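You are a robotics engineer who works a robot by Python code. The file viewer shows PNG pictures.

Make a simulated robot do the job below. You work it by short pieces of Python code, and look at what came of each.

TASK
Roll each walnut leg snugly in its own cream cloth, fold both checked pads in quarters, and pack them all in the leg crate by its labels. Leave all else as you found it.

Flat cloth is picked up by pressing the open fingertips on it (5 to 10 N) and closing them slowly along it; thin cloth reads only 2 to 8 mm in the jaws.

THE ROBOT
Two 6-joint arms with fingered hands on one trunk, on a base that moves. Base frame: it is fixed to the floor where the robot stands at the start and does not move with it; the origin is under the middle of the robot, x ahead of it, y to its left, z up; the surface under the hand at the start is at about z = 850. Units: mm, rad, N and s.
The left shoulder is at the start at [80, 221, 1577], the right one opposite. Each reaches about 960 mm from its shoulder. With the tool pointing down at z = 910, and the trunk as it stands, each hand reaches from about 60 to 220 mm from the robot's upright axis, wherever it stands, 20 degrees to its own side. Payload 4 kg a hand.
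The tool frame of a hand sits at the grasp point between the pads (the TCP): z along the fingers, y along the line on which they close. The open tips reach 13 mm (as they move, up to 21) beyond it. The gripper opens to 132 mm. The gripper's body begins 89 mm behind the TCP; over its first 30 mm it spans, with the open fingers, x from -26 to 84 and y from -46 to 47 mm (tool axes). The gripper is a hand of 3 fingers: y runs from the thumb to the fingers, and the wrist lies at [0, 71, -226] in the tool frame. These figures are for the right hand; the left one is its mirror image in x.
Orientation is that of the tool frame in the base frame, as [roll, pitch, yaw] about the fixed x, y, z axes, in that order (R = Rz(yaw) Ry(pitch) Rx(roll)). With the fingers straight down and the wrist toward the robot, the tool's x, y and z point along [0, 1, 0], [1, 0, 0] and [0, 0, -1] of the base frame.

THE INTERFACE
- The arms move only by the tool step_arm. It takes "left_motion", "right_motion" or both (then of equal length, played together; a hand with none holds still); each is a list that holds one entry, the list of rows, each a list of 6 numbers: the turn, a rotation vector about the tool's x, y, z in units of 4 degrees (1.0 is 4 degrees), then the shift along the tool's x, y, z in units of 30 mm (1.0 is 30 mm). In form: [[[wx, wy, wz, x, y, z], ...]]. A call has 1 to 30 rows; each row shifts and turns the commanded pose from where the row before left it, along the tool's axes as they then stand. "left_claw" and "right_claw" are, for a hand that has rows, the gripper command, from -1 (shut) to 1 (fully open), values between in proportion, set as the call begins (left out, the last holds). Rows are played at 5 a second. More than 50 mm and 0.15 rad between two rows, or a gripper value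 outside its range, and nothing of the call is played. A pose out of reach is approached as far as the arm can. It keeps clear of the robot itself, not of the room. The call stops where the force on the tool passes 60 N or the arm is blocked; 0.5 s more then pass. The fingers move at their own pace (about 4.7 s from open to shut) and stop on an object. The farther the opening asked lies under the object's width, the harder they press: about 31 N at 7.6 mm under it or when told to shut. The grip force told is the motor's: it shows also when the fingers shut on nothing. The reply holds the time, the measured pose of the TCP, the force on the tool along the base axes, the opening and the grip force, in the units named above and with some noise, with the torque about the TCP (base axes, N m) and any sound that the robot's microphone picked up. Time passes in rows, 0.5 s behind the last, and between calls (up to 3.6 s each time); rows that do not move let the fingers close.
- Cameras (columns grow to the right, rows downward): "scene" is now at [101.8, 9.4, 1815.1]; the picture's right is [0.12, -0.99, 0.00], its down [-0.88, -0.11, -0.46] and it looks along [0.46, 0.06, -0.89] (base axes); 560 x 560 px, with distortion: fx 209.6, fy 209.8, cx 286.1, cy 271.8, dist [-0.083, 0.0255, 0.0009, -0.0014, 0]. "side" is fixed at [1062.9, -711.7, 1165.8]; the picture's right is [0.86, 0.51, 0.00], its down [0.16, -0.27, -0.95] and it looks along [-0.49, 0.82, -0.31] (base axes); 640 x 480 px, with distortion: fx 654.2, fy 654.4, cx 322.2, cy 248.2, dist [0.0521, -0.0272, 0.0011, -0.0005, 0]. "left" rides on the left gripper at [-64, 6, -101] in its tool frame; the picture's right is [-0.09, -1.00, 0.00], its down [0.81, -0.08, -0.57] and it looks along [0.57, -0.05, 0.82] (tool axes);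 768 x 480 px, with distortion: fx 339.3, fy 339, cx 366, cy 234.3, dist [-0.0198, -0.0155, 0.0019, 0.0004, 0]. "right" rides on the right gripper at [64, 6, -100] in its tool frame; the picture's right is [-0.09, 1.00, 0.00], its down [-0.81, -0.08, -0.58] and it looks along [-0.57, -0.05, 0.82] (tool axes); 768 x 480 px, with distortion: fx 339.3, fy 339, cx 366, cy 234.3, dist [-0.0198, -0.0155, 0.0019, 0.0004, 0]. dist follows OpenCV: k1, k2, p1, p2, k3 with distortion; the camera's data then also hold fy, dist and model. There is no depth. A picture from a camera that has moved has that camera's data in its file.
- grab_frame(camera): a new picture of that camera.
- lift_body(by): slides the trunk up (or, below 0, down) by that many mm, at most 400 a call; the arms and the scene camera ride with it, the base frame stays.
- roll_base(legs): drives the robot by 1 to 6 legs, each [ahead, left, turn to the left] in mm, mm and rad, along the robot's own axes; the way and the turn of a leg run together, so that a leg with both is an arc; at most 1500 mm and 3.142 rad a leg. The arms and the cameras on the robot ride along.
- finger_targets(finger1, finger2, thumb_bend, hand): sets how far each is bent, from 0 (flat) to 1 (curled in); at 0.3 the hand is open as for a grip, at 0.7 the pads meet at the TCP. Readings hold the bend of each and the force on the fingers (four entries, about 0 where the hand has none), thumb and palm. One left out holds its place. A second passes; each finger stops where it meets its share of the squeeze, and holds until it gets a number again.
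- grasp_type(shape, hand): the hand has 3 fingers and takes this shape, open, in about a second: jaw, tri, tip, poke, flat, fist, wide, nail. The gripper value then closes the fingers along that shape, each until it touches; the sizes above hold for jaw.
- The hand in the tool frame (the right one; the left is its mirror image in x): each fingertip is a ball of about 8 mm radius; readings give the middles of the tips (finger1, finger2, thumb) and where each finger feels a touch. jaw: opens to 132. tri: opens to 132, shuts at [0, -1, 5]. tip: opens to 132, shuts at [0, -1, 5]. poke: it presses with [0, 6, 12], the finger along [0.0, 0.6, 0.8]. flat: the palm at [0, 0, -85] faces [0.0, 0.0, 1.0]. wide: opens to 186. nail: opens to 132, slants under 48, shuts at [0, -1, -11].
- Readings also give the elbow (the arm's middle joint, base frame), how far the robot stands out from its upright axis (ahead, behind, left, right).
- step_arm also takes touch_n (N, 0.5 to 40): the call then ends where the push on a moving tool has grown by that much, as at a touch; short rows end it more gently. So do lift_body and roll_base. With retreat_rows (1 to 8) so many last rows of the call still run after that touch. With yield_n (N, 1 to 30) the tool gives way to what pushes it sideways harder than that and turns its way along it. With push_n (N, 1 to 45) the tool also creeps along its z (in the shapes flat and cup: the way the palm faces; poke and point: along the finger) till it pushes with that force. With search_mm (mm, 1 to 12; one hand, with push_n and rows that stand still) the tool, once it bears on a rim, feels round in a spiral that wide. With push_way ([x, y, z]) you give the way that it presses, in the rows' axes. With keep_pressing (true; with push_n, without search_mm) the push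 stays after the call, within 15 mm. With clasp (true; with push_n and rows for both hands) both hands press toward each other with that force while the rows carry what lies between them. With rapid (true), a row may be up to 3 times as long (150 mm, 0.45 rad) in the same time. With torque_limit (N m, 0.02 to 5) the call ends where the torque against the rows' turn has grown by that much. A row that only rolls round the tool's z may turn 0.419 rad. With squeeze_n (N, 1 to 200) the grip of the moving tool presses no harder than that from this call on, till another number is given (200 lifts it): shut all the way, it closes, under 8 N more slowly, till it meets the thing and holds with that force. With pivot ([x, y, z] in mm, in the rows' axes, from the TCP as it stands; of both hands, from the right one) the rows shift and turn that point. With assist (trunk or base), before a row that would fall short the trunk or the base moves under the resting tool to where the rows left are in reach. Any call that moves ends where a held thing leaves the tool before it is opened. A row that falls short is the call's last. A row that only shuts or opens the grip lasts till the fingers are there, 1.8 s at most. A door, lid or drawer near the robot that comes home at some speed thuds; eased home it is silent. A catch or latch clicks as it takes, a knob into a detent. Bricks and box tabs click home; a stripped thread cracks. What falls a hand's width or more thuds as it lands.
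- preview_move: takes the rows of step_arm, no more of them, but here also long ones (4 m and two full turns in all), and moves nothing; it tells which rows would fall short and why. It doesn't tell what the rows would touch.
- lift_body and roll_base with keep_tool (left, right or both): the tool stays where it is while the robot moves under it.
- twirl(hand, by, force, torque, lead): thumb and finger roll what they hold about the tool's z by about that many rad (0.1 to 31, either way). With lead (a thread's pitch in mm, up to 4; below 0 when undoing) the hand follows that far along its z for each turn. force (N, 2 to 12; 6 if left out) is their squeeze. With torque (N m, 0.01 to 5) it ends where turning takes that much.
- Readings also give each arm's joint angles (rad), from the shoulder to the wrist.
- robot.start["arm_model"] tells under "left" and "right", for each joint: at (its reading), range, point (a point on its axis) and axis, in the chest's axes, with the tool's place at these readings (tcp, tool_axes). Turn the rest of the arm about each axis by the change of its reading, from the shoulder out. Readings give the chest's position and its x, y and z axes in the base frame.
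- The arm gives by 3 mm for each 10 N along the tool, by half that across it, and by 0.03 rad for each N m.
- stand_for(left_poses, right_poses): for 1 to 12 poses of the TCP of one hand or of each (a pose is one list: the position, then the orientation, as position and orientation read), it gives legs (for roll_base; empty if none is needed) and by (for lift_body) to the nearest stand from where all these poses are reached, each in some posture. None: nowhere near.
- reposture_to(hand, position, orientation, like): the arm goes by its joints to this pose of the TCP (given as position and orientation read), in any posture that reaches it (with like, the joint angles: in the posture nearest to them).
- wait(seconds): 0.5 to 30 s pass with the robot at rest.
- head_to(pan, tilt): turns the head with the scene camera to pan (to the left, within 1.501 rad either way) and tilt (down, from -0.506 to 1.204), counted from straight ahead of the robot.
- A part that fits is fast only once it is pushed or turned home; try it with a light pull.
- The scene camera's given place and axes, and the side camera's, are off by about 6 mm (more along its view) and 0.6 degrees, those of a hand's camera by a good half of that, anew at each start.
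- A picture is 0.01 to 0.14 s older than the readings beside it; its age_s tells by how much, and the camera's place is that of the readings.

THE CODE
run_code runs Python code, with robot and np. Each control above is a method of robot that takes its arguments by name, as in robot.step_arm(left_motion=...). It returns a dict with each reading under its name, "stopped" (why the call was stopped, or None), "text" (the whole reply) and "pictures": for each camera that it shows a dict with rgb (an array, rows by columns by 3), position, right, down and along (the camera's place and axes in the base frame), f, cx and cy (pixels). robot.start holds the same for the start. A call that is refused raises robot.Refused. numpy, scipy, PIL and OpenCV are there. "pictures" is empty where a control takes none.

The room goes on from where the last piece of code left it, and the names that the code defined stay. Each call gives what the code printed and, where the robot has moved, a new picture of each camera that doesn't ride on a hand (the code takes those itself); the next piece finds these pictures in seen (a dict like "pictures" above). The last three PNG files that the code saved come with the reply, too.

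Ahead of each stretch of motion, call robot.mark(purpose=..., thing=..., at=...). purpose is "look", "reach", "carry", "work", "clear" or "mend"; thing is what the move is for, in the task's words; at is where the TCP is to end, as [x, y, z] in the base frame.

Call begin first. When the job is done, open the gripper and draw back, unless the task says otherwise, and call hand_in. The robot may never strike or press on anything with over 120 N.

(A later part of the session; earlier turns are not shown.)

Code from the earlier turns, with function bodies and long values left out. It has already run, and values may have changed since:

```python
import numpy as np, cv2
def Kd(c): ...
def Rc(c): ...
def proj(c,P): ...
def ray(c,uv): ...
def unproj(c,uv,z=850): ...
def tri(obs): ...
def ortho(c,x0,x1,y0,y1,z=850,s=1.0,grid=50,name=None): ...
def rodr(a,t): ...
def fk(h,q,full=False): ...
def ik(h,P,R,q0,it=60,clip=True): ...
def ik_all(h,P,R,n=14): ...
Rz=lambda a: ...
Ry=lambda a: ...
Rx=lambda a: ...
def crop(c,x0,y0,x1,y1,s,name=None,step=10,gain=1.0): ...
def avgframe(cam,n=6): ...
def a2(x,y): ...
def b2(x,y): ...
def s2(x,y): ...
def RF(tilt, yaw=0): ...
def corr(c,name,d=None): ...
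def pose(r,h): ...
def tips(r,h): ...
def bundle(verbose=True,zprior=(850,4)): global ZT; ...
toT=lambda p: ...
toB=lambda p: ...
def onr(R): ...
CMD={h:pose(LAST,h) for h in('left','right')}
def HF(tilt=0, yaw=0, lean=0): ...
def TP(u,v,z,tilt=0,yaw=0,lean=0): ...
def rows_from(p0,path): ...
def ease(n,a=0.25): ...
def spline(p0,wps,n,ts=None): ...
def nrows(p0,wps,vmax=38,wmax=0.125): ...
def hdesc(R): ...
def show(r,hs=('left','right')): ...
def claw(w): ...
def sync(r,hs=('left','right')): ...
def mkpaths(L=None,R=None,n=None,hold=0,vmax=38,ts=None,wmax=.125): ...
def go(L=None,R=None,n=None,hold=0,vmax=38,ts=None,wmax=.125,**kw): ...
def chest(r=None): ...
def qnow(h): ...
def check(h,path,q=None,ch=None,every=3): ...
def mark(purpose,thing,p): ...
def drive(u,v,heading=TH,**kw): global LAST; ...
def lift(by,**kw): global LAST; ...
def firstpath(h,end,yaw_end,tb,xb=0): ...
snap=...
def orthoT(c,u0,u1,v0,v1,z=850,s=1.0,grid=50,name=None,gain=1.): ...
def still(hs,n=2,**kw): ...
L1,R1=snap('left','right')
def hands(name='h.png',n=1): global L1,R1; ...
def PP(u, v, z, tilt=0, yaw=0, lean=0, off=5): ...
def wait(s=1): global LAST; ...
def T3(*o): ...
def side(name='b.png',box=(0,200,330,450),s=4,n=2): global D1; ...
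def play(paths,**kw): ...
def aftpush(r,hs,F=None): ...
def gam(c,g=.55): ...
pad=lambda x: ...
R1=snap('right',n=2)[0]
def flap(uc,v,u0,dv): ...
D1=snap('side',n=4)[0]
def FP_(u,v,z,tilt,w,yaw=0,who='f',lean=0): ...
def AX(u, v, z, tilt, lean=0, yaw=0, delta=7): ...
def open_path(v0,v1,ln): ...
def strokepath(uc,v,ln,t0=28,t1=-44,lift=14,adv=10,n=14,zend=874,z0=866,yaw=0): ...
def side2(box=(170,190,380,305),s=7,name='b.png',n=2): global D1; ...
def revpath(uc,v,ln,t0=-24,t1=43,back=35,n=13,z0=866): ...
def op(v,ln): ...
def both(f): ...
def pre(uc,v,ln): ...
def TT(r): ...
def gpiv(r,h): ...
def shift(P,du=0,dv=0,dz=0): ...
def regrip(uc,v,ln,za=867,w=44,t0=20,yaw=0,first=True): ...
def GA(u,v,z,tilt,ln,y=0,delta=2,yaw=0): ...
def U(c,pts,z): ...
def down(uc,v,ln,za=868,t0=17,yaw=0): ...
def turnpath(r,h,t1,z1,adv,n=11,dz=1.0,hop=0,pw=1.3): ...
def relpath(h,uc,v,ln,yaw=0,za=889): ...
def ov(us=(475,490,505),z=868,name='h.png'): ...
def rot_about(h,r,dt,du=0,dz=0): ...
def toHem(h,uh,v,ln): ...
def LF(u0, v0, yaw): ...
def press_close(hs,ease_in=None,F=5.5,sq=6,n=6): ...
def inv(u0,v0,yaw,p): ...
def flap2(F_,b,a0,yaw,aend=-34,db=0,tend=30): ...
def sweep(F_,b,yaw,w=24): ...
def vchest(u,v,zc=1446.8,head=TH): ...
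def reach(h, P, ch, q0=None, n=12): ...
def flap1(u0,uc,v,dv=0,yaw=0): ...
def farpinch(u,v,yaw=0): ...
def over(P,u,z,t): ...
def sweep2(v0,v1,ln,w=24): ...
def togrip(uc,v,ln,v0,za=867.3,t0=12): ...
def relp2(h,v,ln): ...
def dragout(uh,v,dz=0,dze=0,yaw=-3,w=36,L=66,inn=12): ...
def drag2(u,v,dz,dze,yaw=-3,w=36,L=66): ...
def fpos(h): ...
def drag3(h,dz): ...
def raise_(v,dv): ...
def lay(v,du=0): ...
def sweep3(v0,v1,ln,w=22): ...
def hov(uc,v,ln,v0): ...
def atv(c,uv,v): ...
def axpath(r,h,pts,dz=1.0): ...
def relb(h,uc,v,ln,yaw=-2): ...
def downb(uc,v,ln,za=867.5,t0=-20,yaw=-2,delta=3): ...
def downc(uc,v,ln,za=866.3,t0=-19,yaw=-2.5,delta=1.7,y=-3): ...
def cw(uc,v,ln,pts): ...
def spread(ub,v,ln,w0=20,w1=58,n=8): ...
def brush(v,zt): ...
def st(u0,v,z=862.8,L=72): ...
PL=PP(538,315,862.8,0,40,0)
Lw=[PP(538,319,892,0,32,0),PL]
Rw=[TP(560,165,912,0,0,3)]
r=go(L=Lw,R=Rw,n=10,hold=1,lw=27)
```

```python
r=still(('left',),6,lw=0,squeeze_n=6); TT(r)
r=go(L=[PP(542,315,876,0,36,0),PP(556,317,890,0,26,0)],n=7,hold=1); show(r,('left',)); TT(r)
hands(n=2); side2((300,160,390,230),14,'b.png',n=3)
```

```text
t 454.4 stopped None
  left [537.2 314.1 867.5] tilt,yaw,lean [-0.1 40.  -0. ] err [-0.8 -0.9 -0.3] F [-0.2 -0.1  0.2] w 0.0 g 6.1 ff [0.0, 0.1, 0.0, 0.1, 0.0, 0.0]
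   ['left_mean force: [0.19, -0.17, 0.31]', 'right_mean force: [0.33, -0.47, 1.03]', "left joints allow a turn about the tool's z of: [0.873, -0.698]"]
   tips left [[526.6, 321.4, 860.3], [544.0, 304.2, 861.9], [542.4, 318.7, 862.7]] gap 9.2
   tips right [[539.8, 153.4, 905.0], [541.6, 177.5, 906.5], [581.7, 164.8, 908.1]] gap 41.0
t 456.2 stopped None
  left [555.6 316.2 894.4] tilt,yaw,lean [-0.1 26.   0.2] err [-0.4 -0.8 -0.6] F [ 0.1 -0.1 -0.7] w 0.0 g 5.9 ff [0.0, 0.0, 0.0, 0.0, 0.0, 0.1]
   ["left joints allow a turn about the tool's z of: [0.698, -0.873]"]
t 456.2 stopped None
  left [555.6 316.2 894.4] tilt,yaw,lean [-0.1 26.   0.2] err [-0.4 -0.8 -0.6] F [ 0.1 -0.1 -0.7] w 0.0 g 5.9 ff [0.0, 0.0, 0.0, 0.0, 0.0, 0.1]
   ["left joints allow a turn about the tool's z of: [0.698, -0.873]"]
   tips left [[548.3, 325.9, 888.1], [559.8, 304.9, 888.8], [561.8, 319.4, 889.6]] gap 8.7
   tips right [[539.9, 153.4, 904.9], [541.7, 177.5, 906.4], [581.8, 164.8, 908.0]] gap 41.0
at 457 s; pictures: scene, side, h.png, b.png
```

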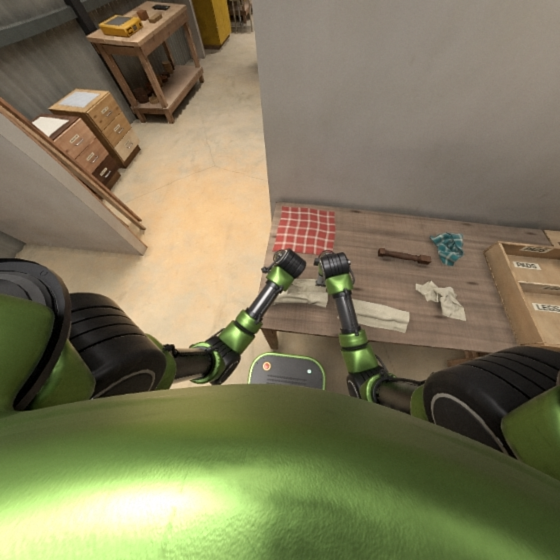

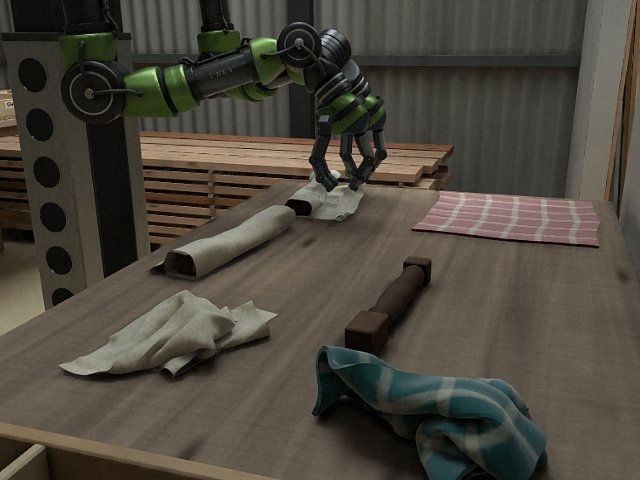

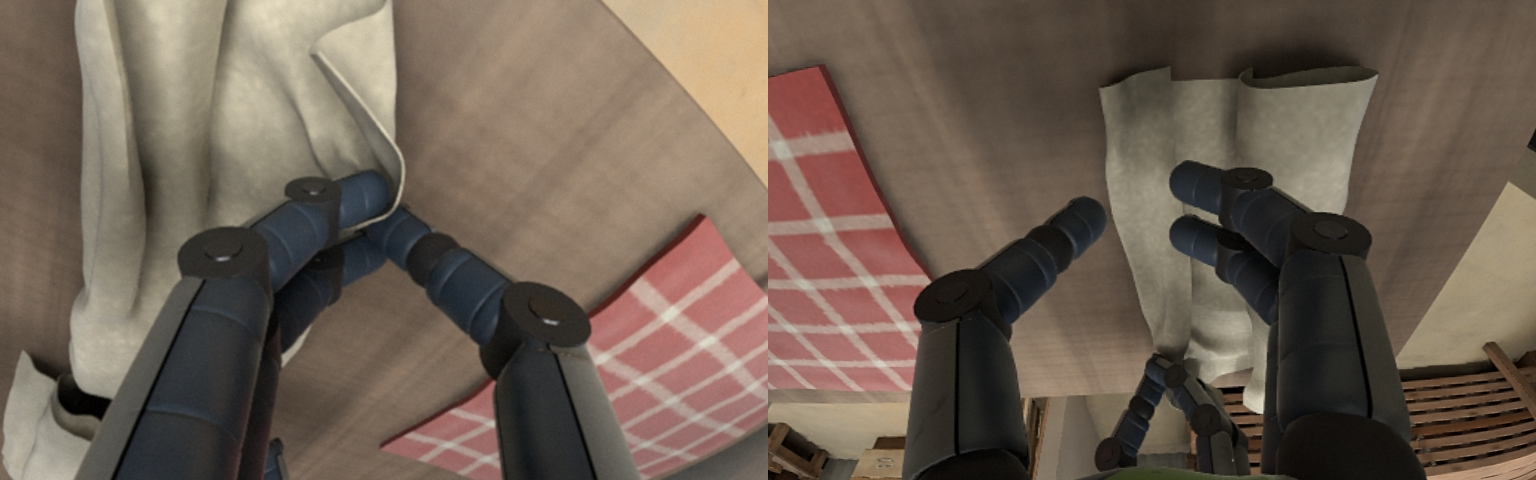

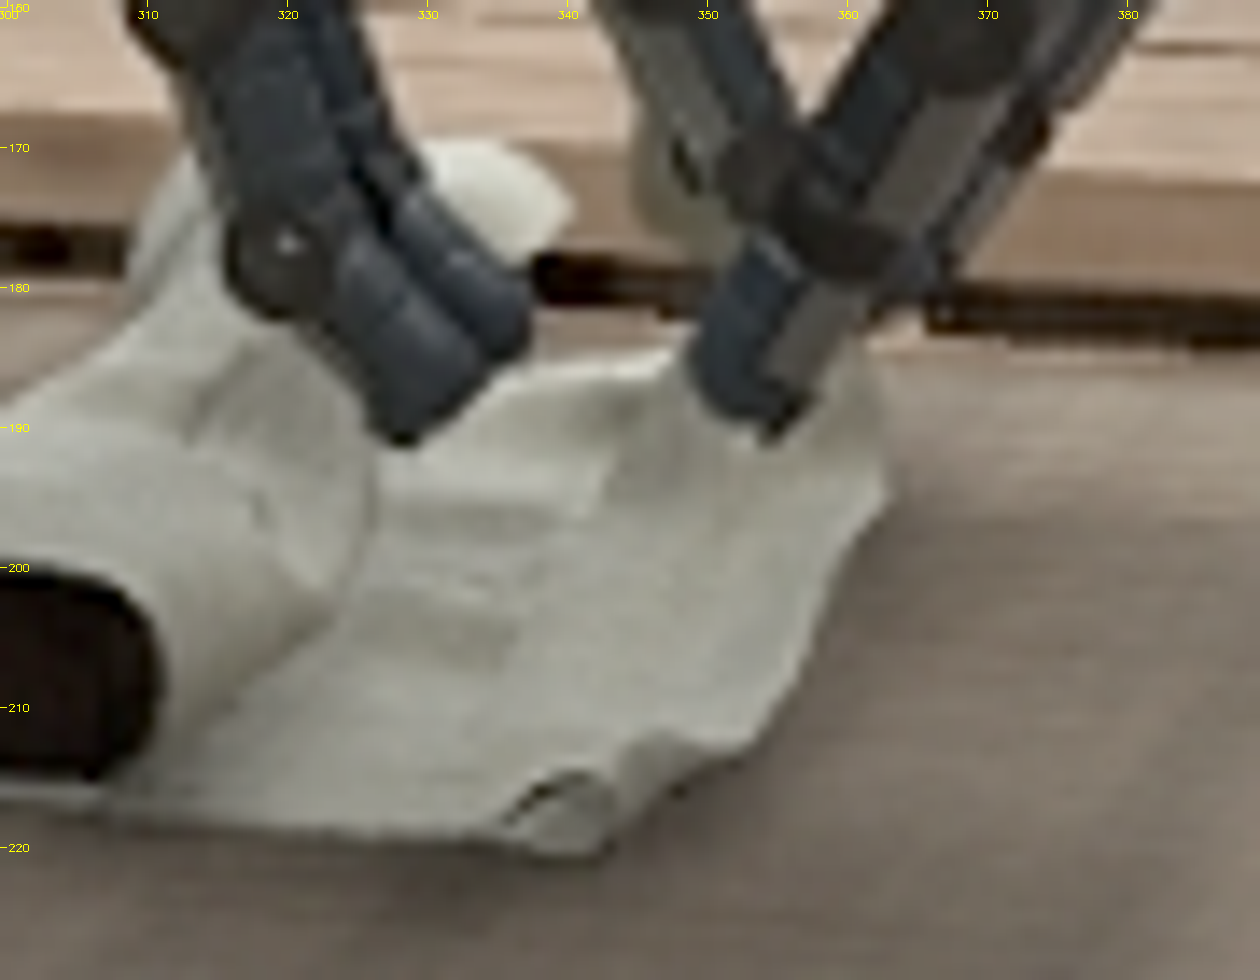

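```python
r=go(L=[PP(563,319,905,0,14,0),PP(566,322,917,0,4,0)],n=7,hold=1); show(r,('left',)); TT(r)
hands(n=2); side2((280,140,400,230),11,'b.png',n=3)
```

```text
t 458.3 stopped None
  left [565.2 321.2 921.6] tilt,yaw,lean [-0.1  4.   0.2] err [-0.8 -0.8 -0.4] F [ 0.1 -0.7 -0.5] w 0.0 g 5.6 ff [0.0, 0.1, 0.0, 0.1, 0.0, 0.0]
   ["left joints allow a turn about the tool's z of: [0.175, -1.222]"]
t 458.3 stopped None
  left [565.2 321.2 921.6] tilt,yaw,lean [-0.1  4.   0.2] err [-0.8 -0.8 -0.4] F [ 0.1 -0.7 -0.5] w 0.0 g 5.6 ff [0.0, 0.1, 0.0, 0.1, 0.0, 0.0]
   ["left joints allow a turn about the tool's z of: [0.175, -1.222]"]
   tips left [[562.1, 333.0, 915.2], [565.0, 309.2, 916.0], [572.2, 321.9, 916.8]] gap 8.7
   tips right [[539.9, 153.5, 905.0], [541.6, 177.6, 906.5], [581.7, 164.9, 908.1]] gap 41.0
at 458 s; pictures: scene, side, h.png, b.png
```

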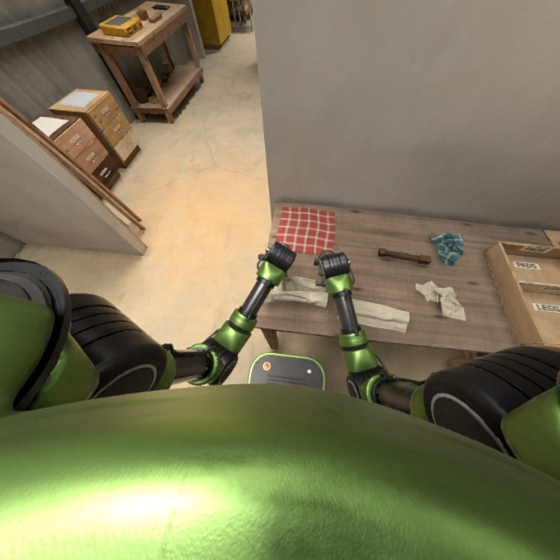

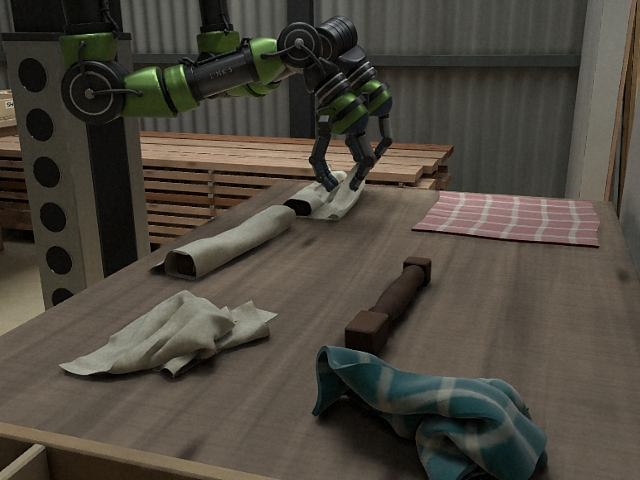

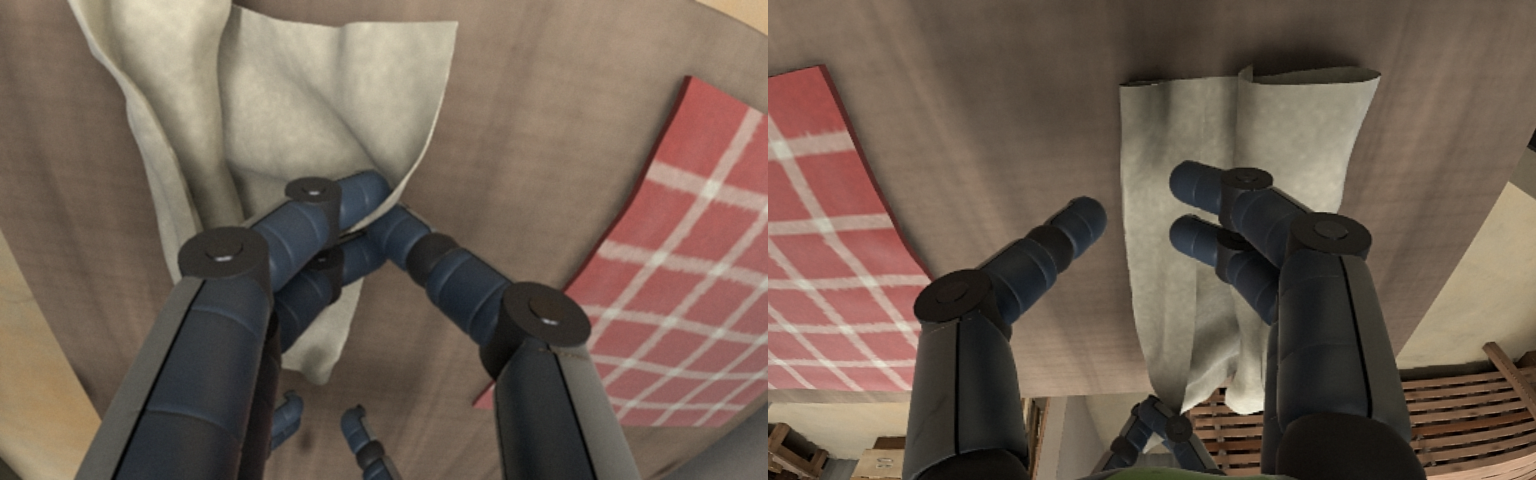

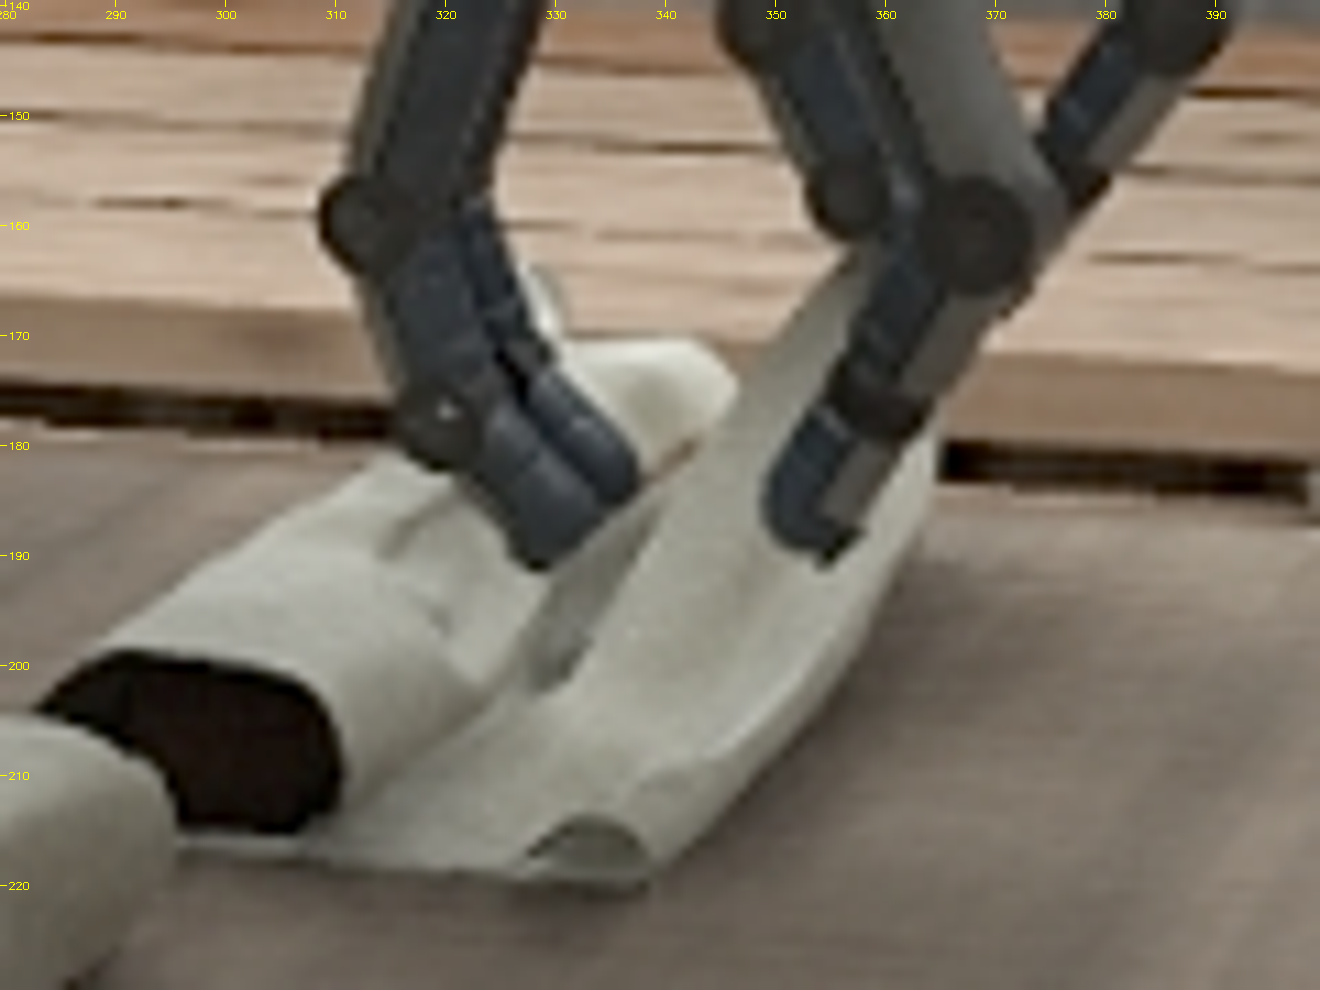

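```python
R1=snap('right',n=6)[0]; D1=snap('side',n=8)[0]
def enh(c,box,s,name,lo,hi):
    d=dict(c); g=cv2.cvtColor(c['rgb'],cv2.COLOR_RGB2GRAY).astype(float); g=np.clip((g-lo)/(hi-lo),0,1)*255
    d['rgb']=np.dstack([g]*3).astype(np.uint8); crop(d,*box,s,name)
enh(R1,(340,50,520,430),3.2,'c.png',60,215); enh(D1,(315,155,372,225),16,'b.png',70,190)
```

```text
at 458 s; pictures: c.png, b.png
```

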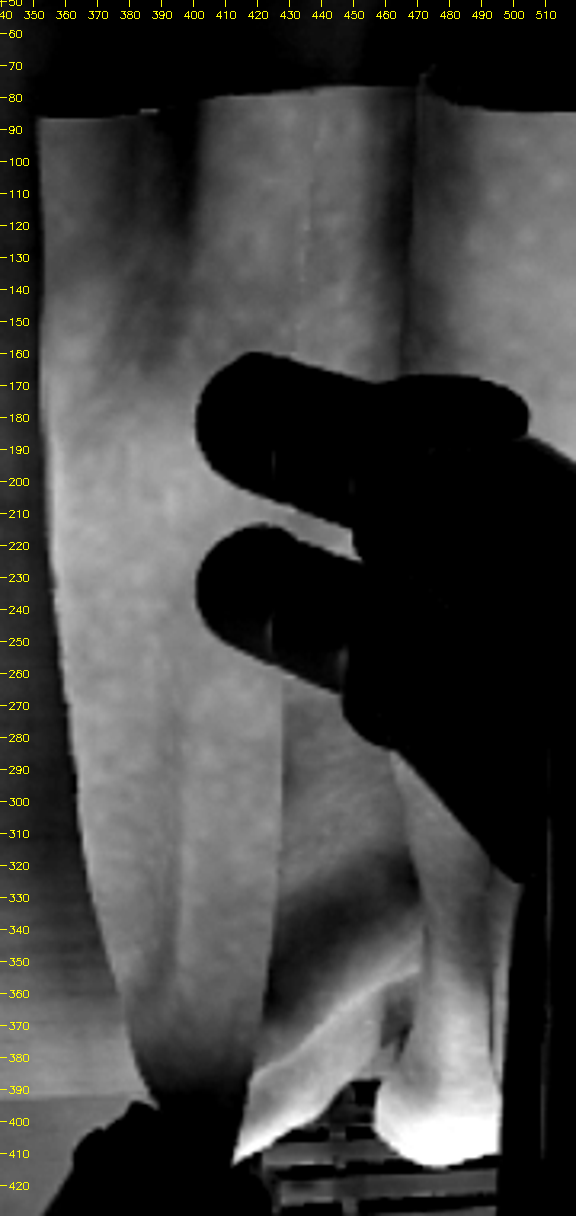

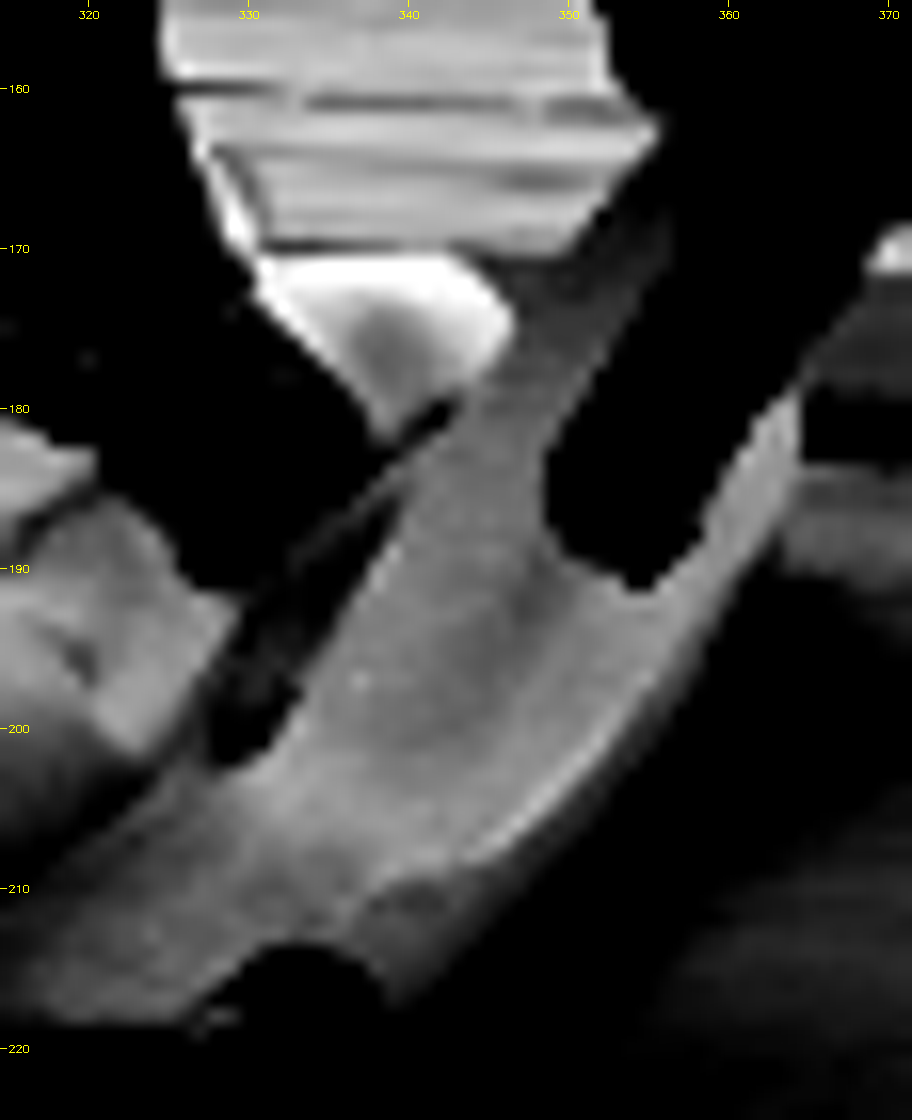

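```python
def curve3(cA,ptsA,cB,polyB,n=120):
    polyB=np.array(polyB,float); s=np.r_[0,np.cumsum(np.linalg.norm(np.diff(polyB,axis=0),axis=1))]
    q=np.c_[np.interp(np.linspace(0,s[-1],n),s,polyB[:,0]),np.interp(np.linspace(0,s[-1],n),s,polyB[:,1])]
    for a in ptsA:
        res=[T3((cA,a),(cB,tuple(b))) for b in q]; i=int(np.argmin([x[1][0] for x in res])); print(a,q[i].round(0),res[i])
curve3(D1,[(330,203),(333,198),(336,193),(339,188),(344,179),(350,169)],R1,[(438,80),(432,160),(428,265),(427,320),(419,385),(415,400)])
print(U(R1,[(438,80),(432,160)],854),U(R1,[(352,88),(353,180)],856))
```

```text
(330, 203) [431. 199.] (array([530.3, 187.7, 865.8]), array([0.1, 0.1]))
(333, 198) [429. 228.] (array([531.5, 202.5, 871.8]), array([0.1, 0.1]))
(336, 193) [428. 258.] (array([532.7, 218.4, 877.7]), array([0., 0.]))
(339, 188) [428. 285.] (array([533.9, 233.1, 884. ]), array([0.2, 0.2]))
(344, 179) [426. 331.] (array([536.4, 258.4, 896.1]), array([0.1, 0.1]))
(350, 169) [420. 376.] (array([541.7, 281.4, 911.1]), array([0.3, 0.3]))
[[525.9, 132.4, 854.0], [527.9, 171.7, 854.0]] [[564.7, 131.6, 856.0], [569.9, 178.2, 856.0]]
at 458 s; pictures: none, as the robot has not moved
```

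```python
Rw=[FP_(522,205,895,-5,40,0,'f',6),FP_(521,215,878,-5,40,0,'f',7),FP_(522,216,866,-5,40,0,'f',7),FP_(532,215,865,-5,40,0,'f',7),FP_(543,211,866.5,-4,40,0,'f',7)]
Lw=[PP(566,323,917,0,2,-6)]
mark('mend','cream cloth',Rw[-1])
r=go(L=Lw,R=Rw,n=14,hold=1,rw=40); show(r); TT(r)
hands(n=2); side2((280,140,400,230),11,'b.png',n=3)
```

```text
t 461.6 stopped None
  left [565.4 322.7 921.5] tilt,yaw,lean [-0.2  2.1 -5.8] err [-0.6 -0.9 -0.5] F [-0.1 -0.1 -0.5] w 0.0 g 6.1 ff [0.0, 0.1, 0.0, 0.0, 0.0, 0.0]
  right [571.  211.5 868. ] tilt,yaw,lean [-4.2  0.2  6.9] err [-0.2  0.8 -1. ] F [-1.2 -0.6  0.8] w 39.0 g 0.2 ff [0.0, 0.1, 0.0, 0.1, 0.5, 0.0]
   ['right_touch: [-, -, [4.9, -32.4, 15.4]]', "left joints allow a turn about the tool's z of: [0.175, -1.396]", "right joints allow a turn about the tool's z of: [1.571, -0.175]"]
t 461.6 stopped None
  left [565.4 322.7 921.5] tilt,yaw,lean [-0.2  2.1 -5.8] err [-0.6 -0.9 -0.5] F [-0.1 -0.1 -0.5] w 0.0 g 6.1 ff [0.0, 0.1, 0.0, 0.0, 0.0, 0.0]
  right [571.  211.5 868. ] tilt,yaw,lean [-4.2  0.2  6.9] err [-0.2  0.8 -1. ] F [-1.2 -0.6  0.8] w 39.0 g 0.2 ff [0.0, 0.1, 0.0, 0.1, 0.5, 0.0]
   ['right_touch: [-, -, [4.9, -32.4, 15.4]]', "left joints allow a turn about the tool's z of: [0.175, -1.396]", "right joints allow a turn about the tool's z of: [1.571, -0.175]"]
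   tips left [[562.6, 333.8, 913.9], [564.7, 310.1, 917.1], [572.3, 322.6, 916.7]] gap 8.7
   tips right [[543.2, 199.7, 862.5], [542.4, 224.6, 866.3], [600.1, 211.9, 861.8]] gap 57.4
at 462 s; pictures: scene, side, h.png, b.png
```

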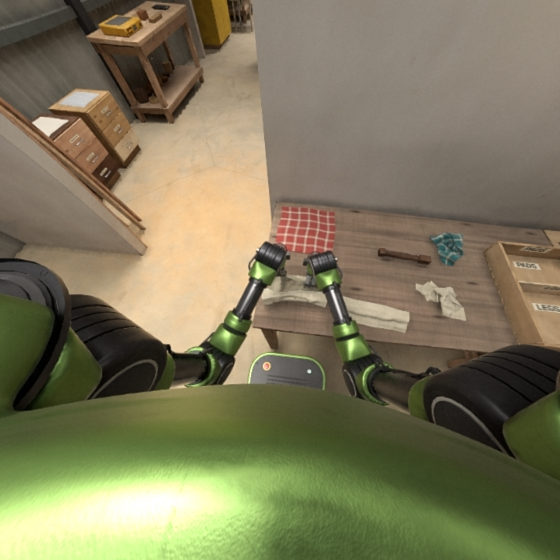

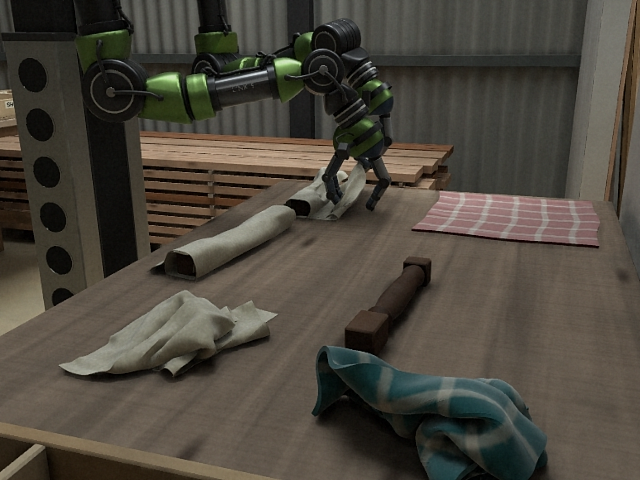

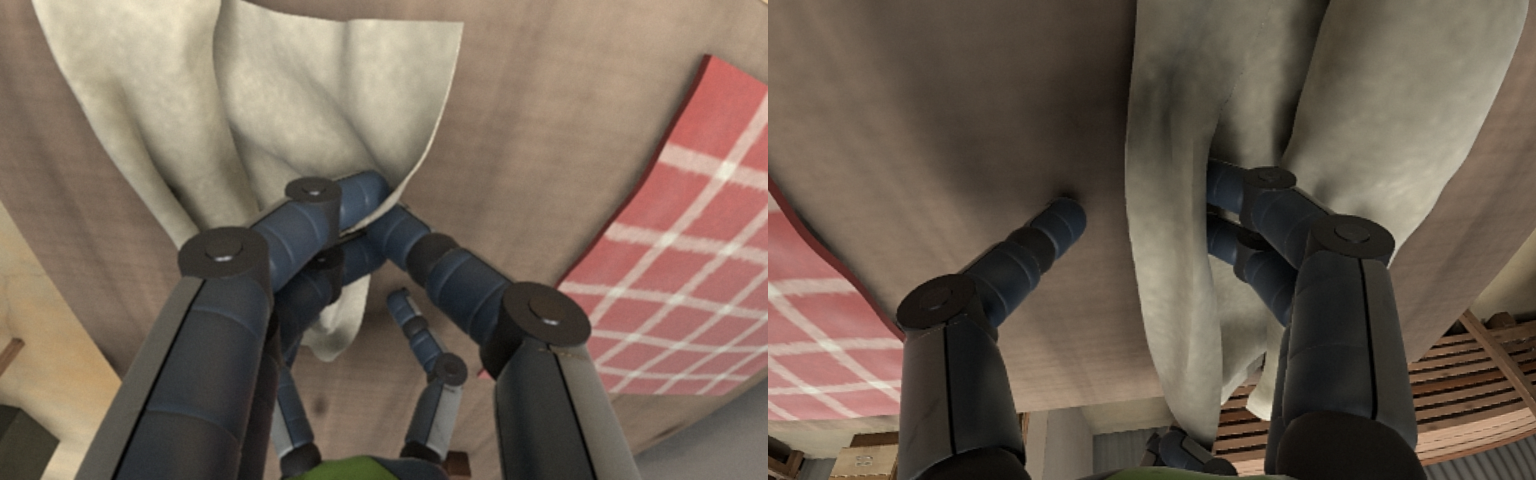

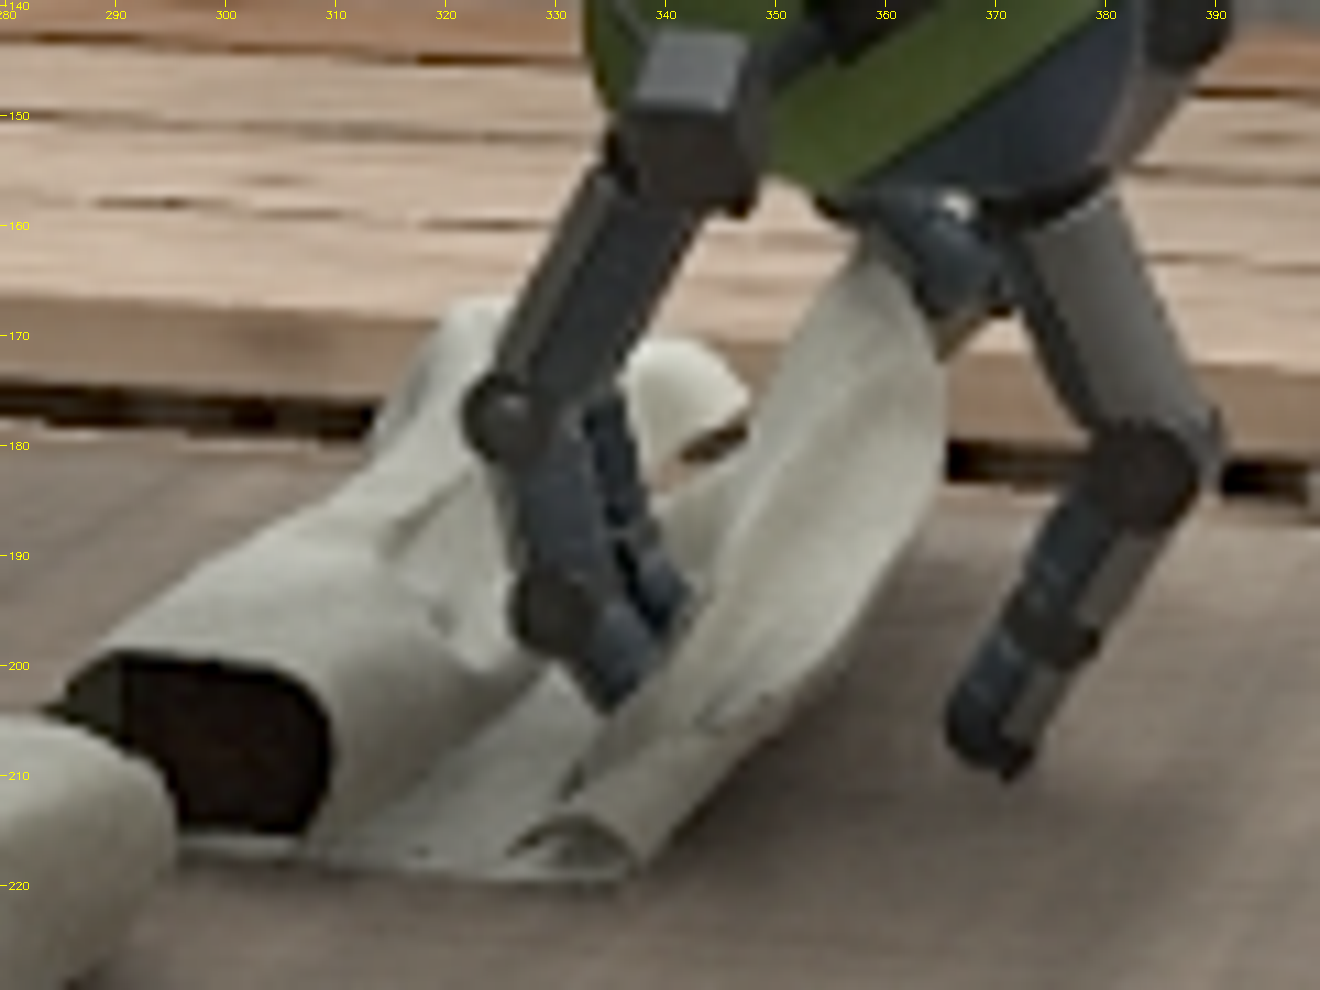

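```python
Rw=[FP_(548,200,866.5,-2,36,0,'f',6),FP_(555,188,869,0,32,0,'f',4),FP_(563,180,877,0,28,0,'f',1)]
mark('mend','cream cloth',Rw[-1])
r=go(R=Rw,n=9,hold=1,rw=28); show(r,('right',)); TT(r)
hands(n=2); side2((280,140,400,230),11,'b.png',n=3)
```

```text
t 463.8 stopped None
  right [585.  180.6 880.7] tilt,yaw,lean [ 0.1 -0.1  1.2] err [ 0.   0.7 -0.8] F [ 0.3 -1.4  0.1] w 26.8 g 0.1 ff [0.0, 0.0, 0.1, 0.0, 0.0, 0.0]
   ["right joints allow a turn about the tool's z of: [1.571, -0.175]"]
t 463.8 stopped None
  right [585.  180.6 880.7] tilt,yaw,lean [ 0.1 -0.1  1.2] err [ 0.   0.7 -0.8] F [ 0.3 -1.4  0.1] w 26.8 g 0.1 ff [0.0, 0.0, 0.1, 0.0, 0.0, 0.0]
   ["right joints allow a turn about the tool's z of: [1.571, -0.175]"]
   tips left [[562.6, 333.8, 914.0], [564.7, 310.1, 917.2], [572.3, 322.6, 916.8]] gap 8.7
   tips right [[563.0, 168.6, 875.4], [561.6, 192.2, 874.8], [608.7, 180.1, 876.5]] gap 46.4
at 464 s; pictures: scene, side, h.png, b.png
```

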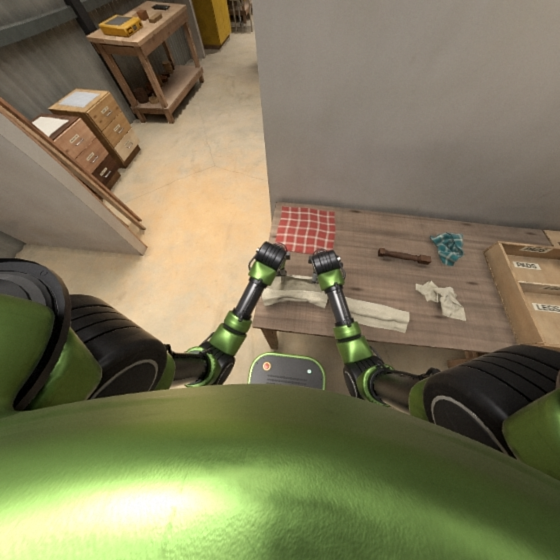

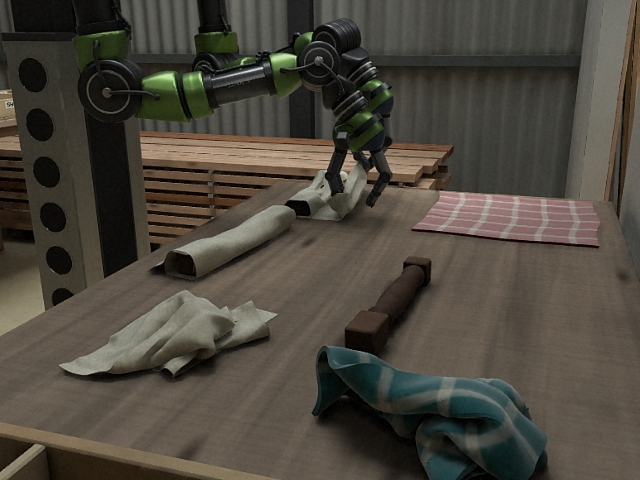

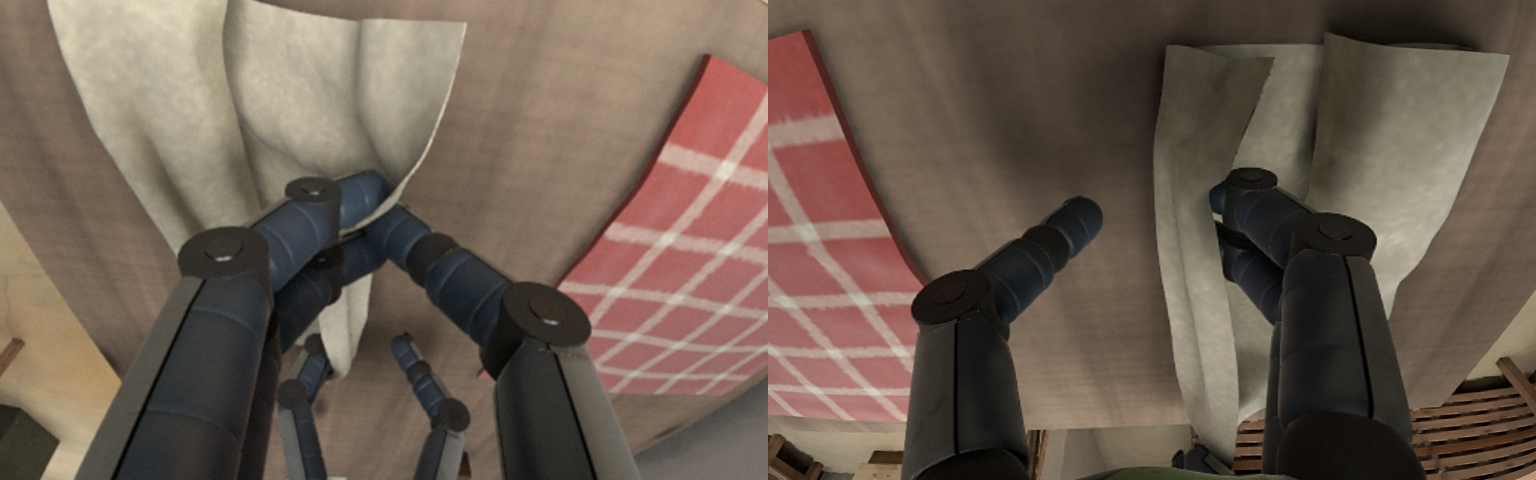

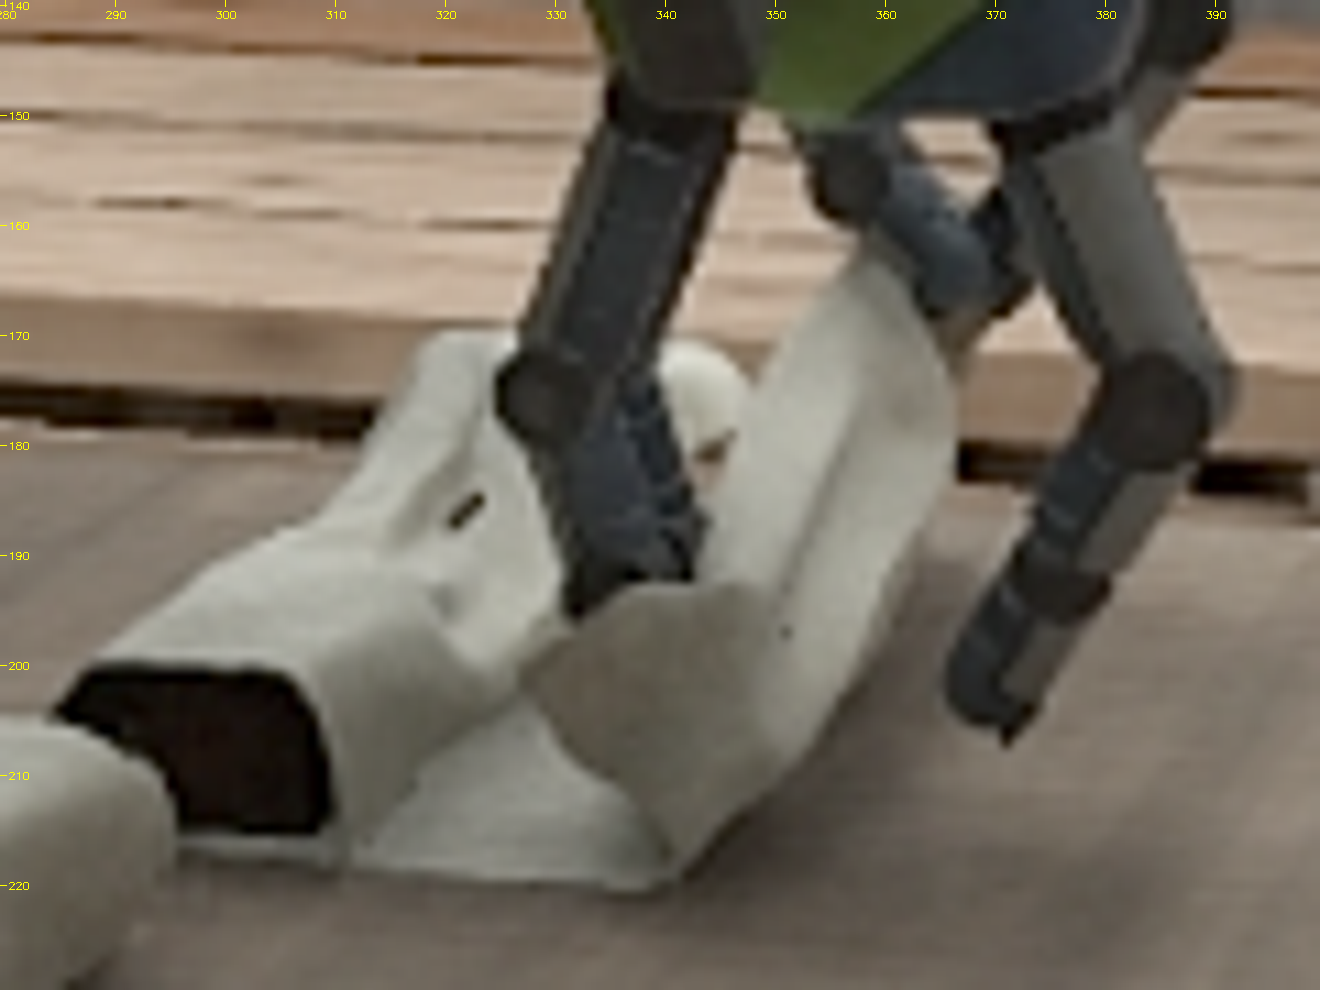

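```python
mark('reach','cream cloth',PP(576,180,886,0))
P=spline(CMD['right'],[PP(576,180,885.5,0)],5); r=play({'right':P+[P[-1]]*3},rw=0,squeeze_n=6); show(r); TT(r)
hands(n=2); side2((280,140,400,230),11,'b.png',n=3)
```

```text
t 465.5 stopped None
  right [575.9 180.9 889.9] tilt,yaw,lean [0.1 0.  0.1] err [-0.1  0.9 -0.6] F [ 0.3 -0.2  0.6] w 0.0 g 5.9 ff [0.0, 0.1, 0.0, 0.1, 0.0, 0.0]
   ['left_mean force: [0.05, -0.54, -0.41]', 'right_mean force: [0.41, -0.18, 0.59]', "right joints allow a turn about the tool's z of: [1.571, -0.175]"]
t 465.5 stopped None
  left [565.4 322.7 921.6] tilt,yaw,lean [-0.2  2.1 -5.8] err [-0.6 -0.9 -0.4] F [-0.2 -0.8 -0.4] w 0.0 g 5.6 ff [0.0, 0.0, 0.1, 0.1, 0.0, 0.0]
  right [575.9 180.9 889.9] tilt,yaw,lean [0.1 0.  0.1] err [-0.1  0.9 -0.6] F [ 0.3 -0.2  0.6] w 0.0 g 5.9 ff [0.0, 0.1, 0.0, 0.1, 0.0, 0.0]
   ['left_mean force: [0.05, -0.54, -0.41]', 'right_mean force: [0.41, -0.18, 0.59]', "right joints allow a turn about the tool's z of: [1.571, -0.175]"]
   tips left [[562.6, 333.8, 914.0], [564.7, 310.1, 917.2], [572.3, 322.6, 916.8]] gap 8.7
   tips right [[571.3, 169.4, 883.8], [573.1, 192.6, 883.4], [583.3, 181.7, 884.8]] gap 11.1
at 466 s; pictures: scene, side, h.png, b.png
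```

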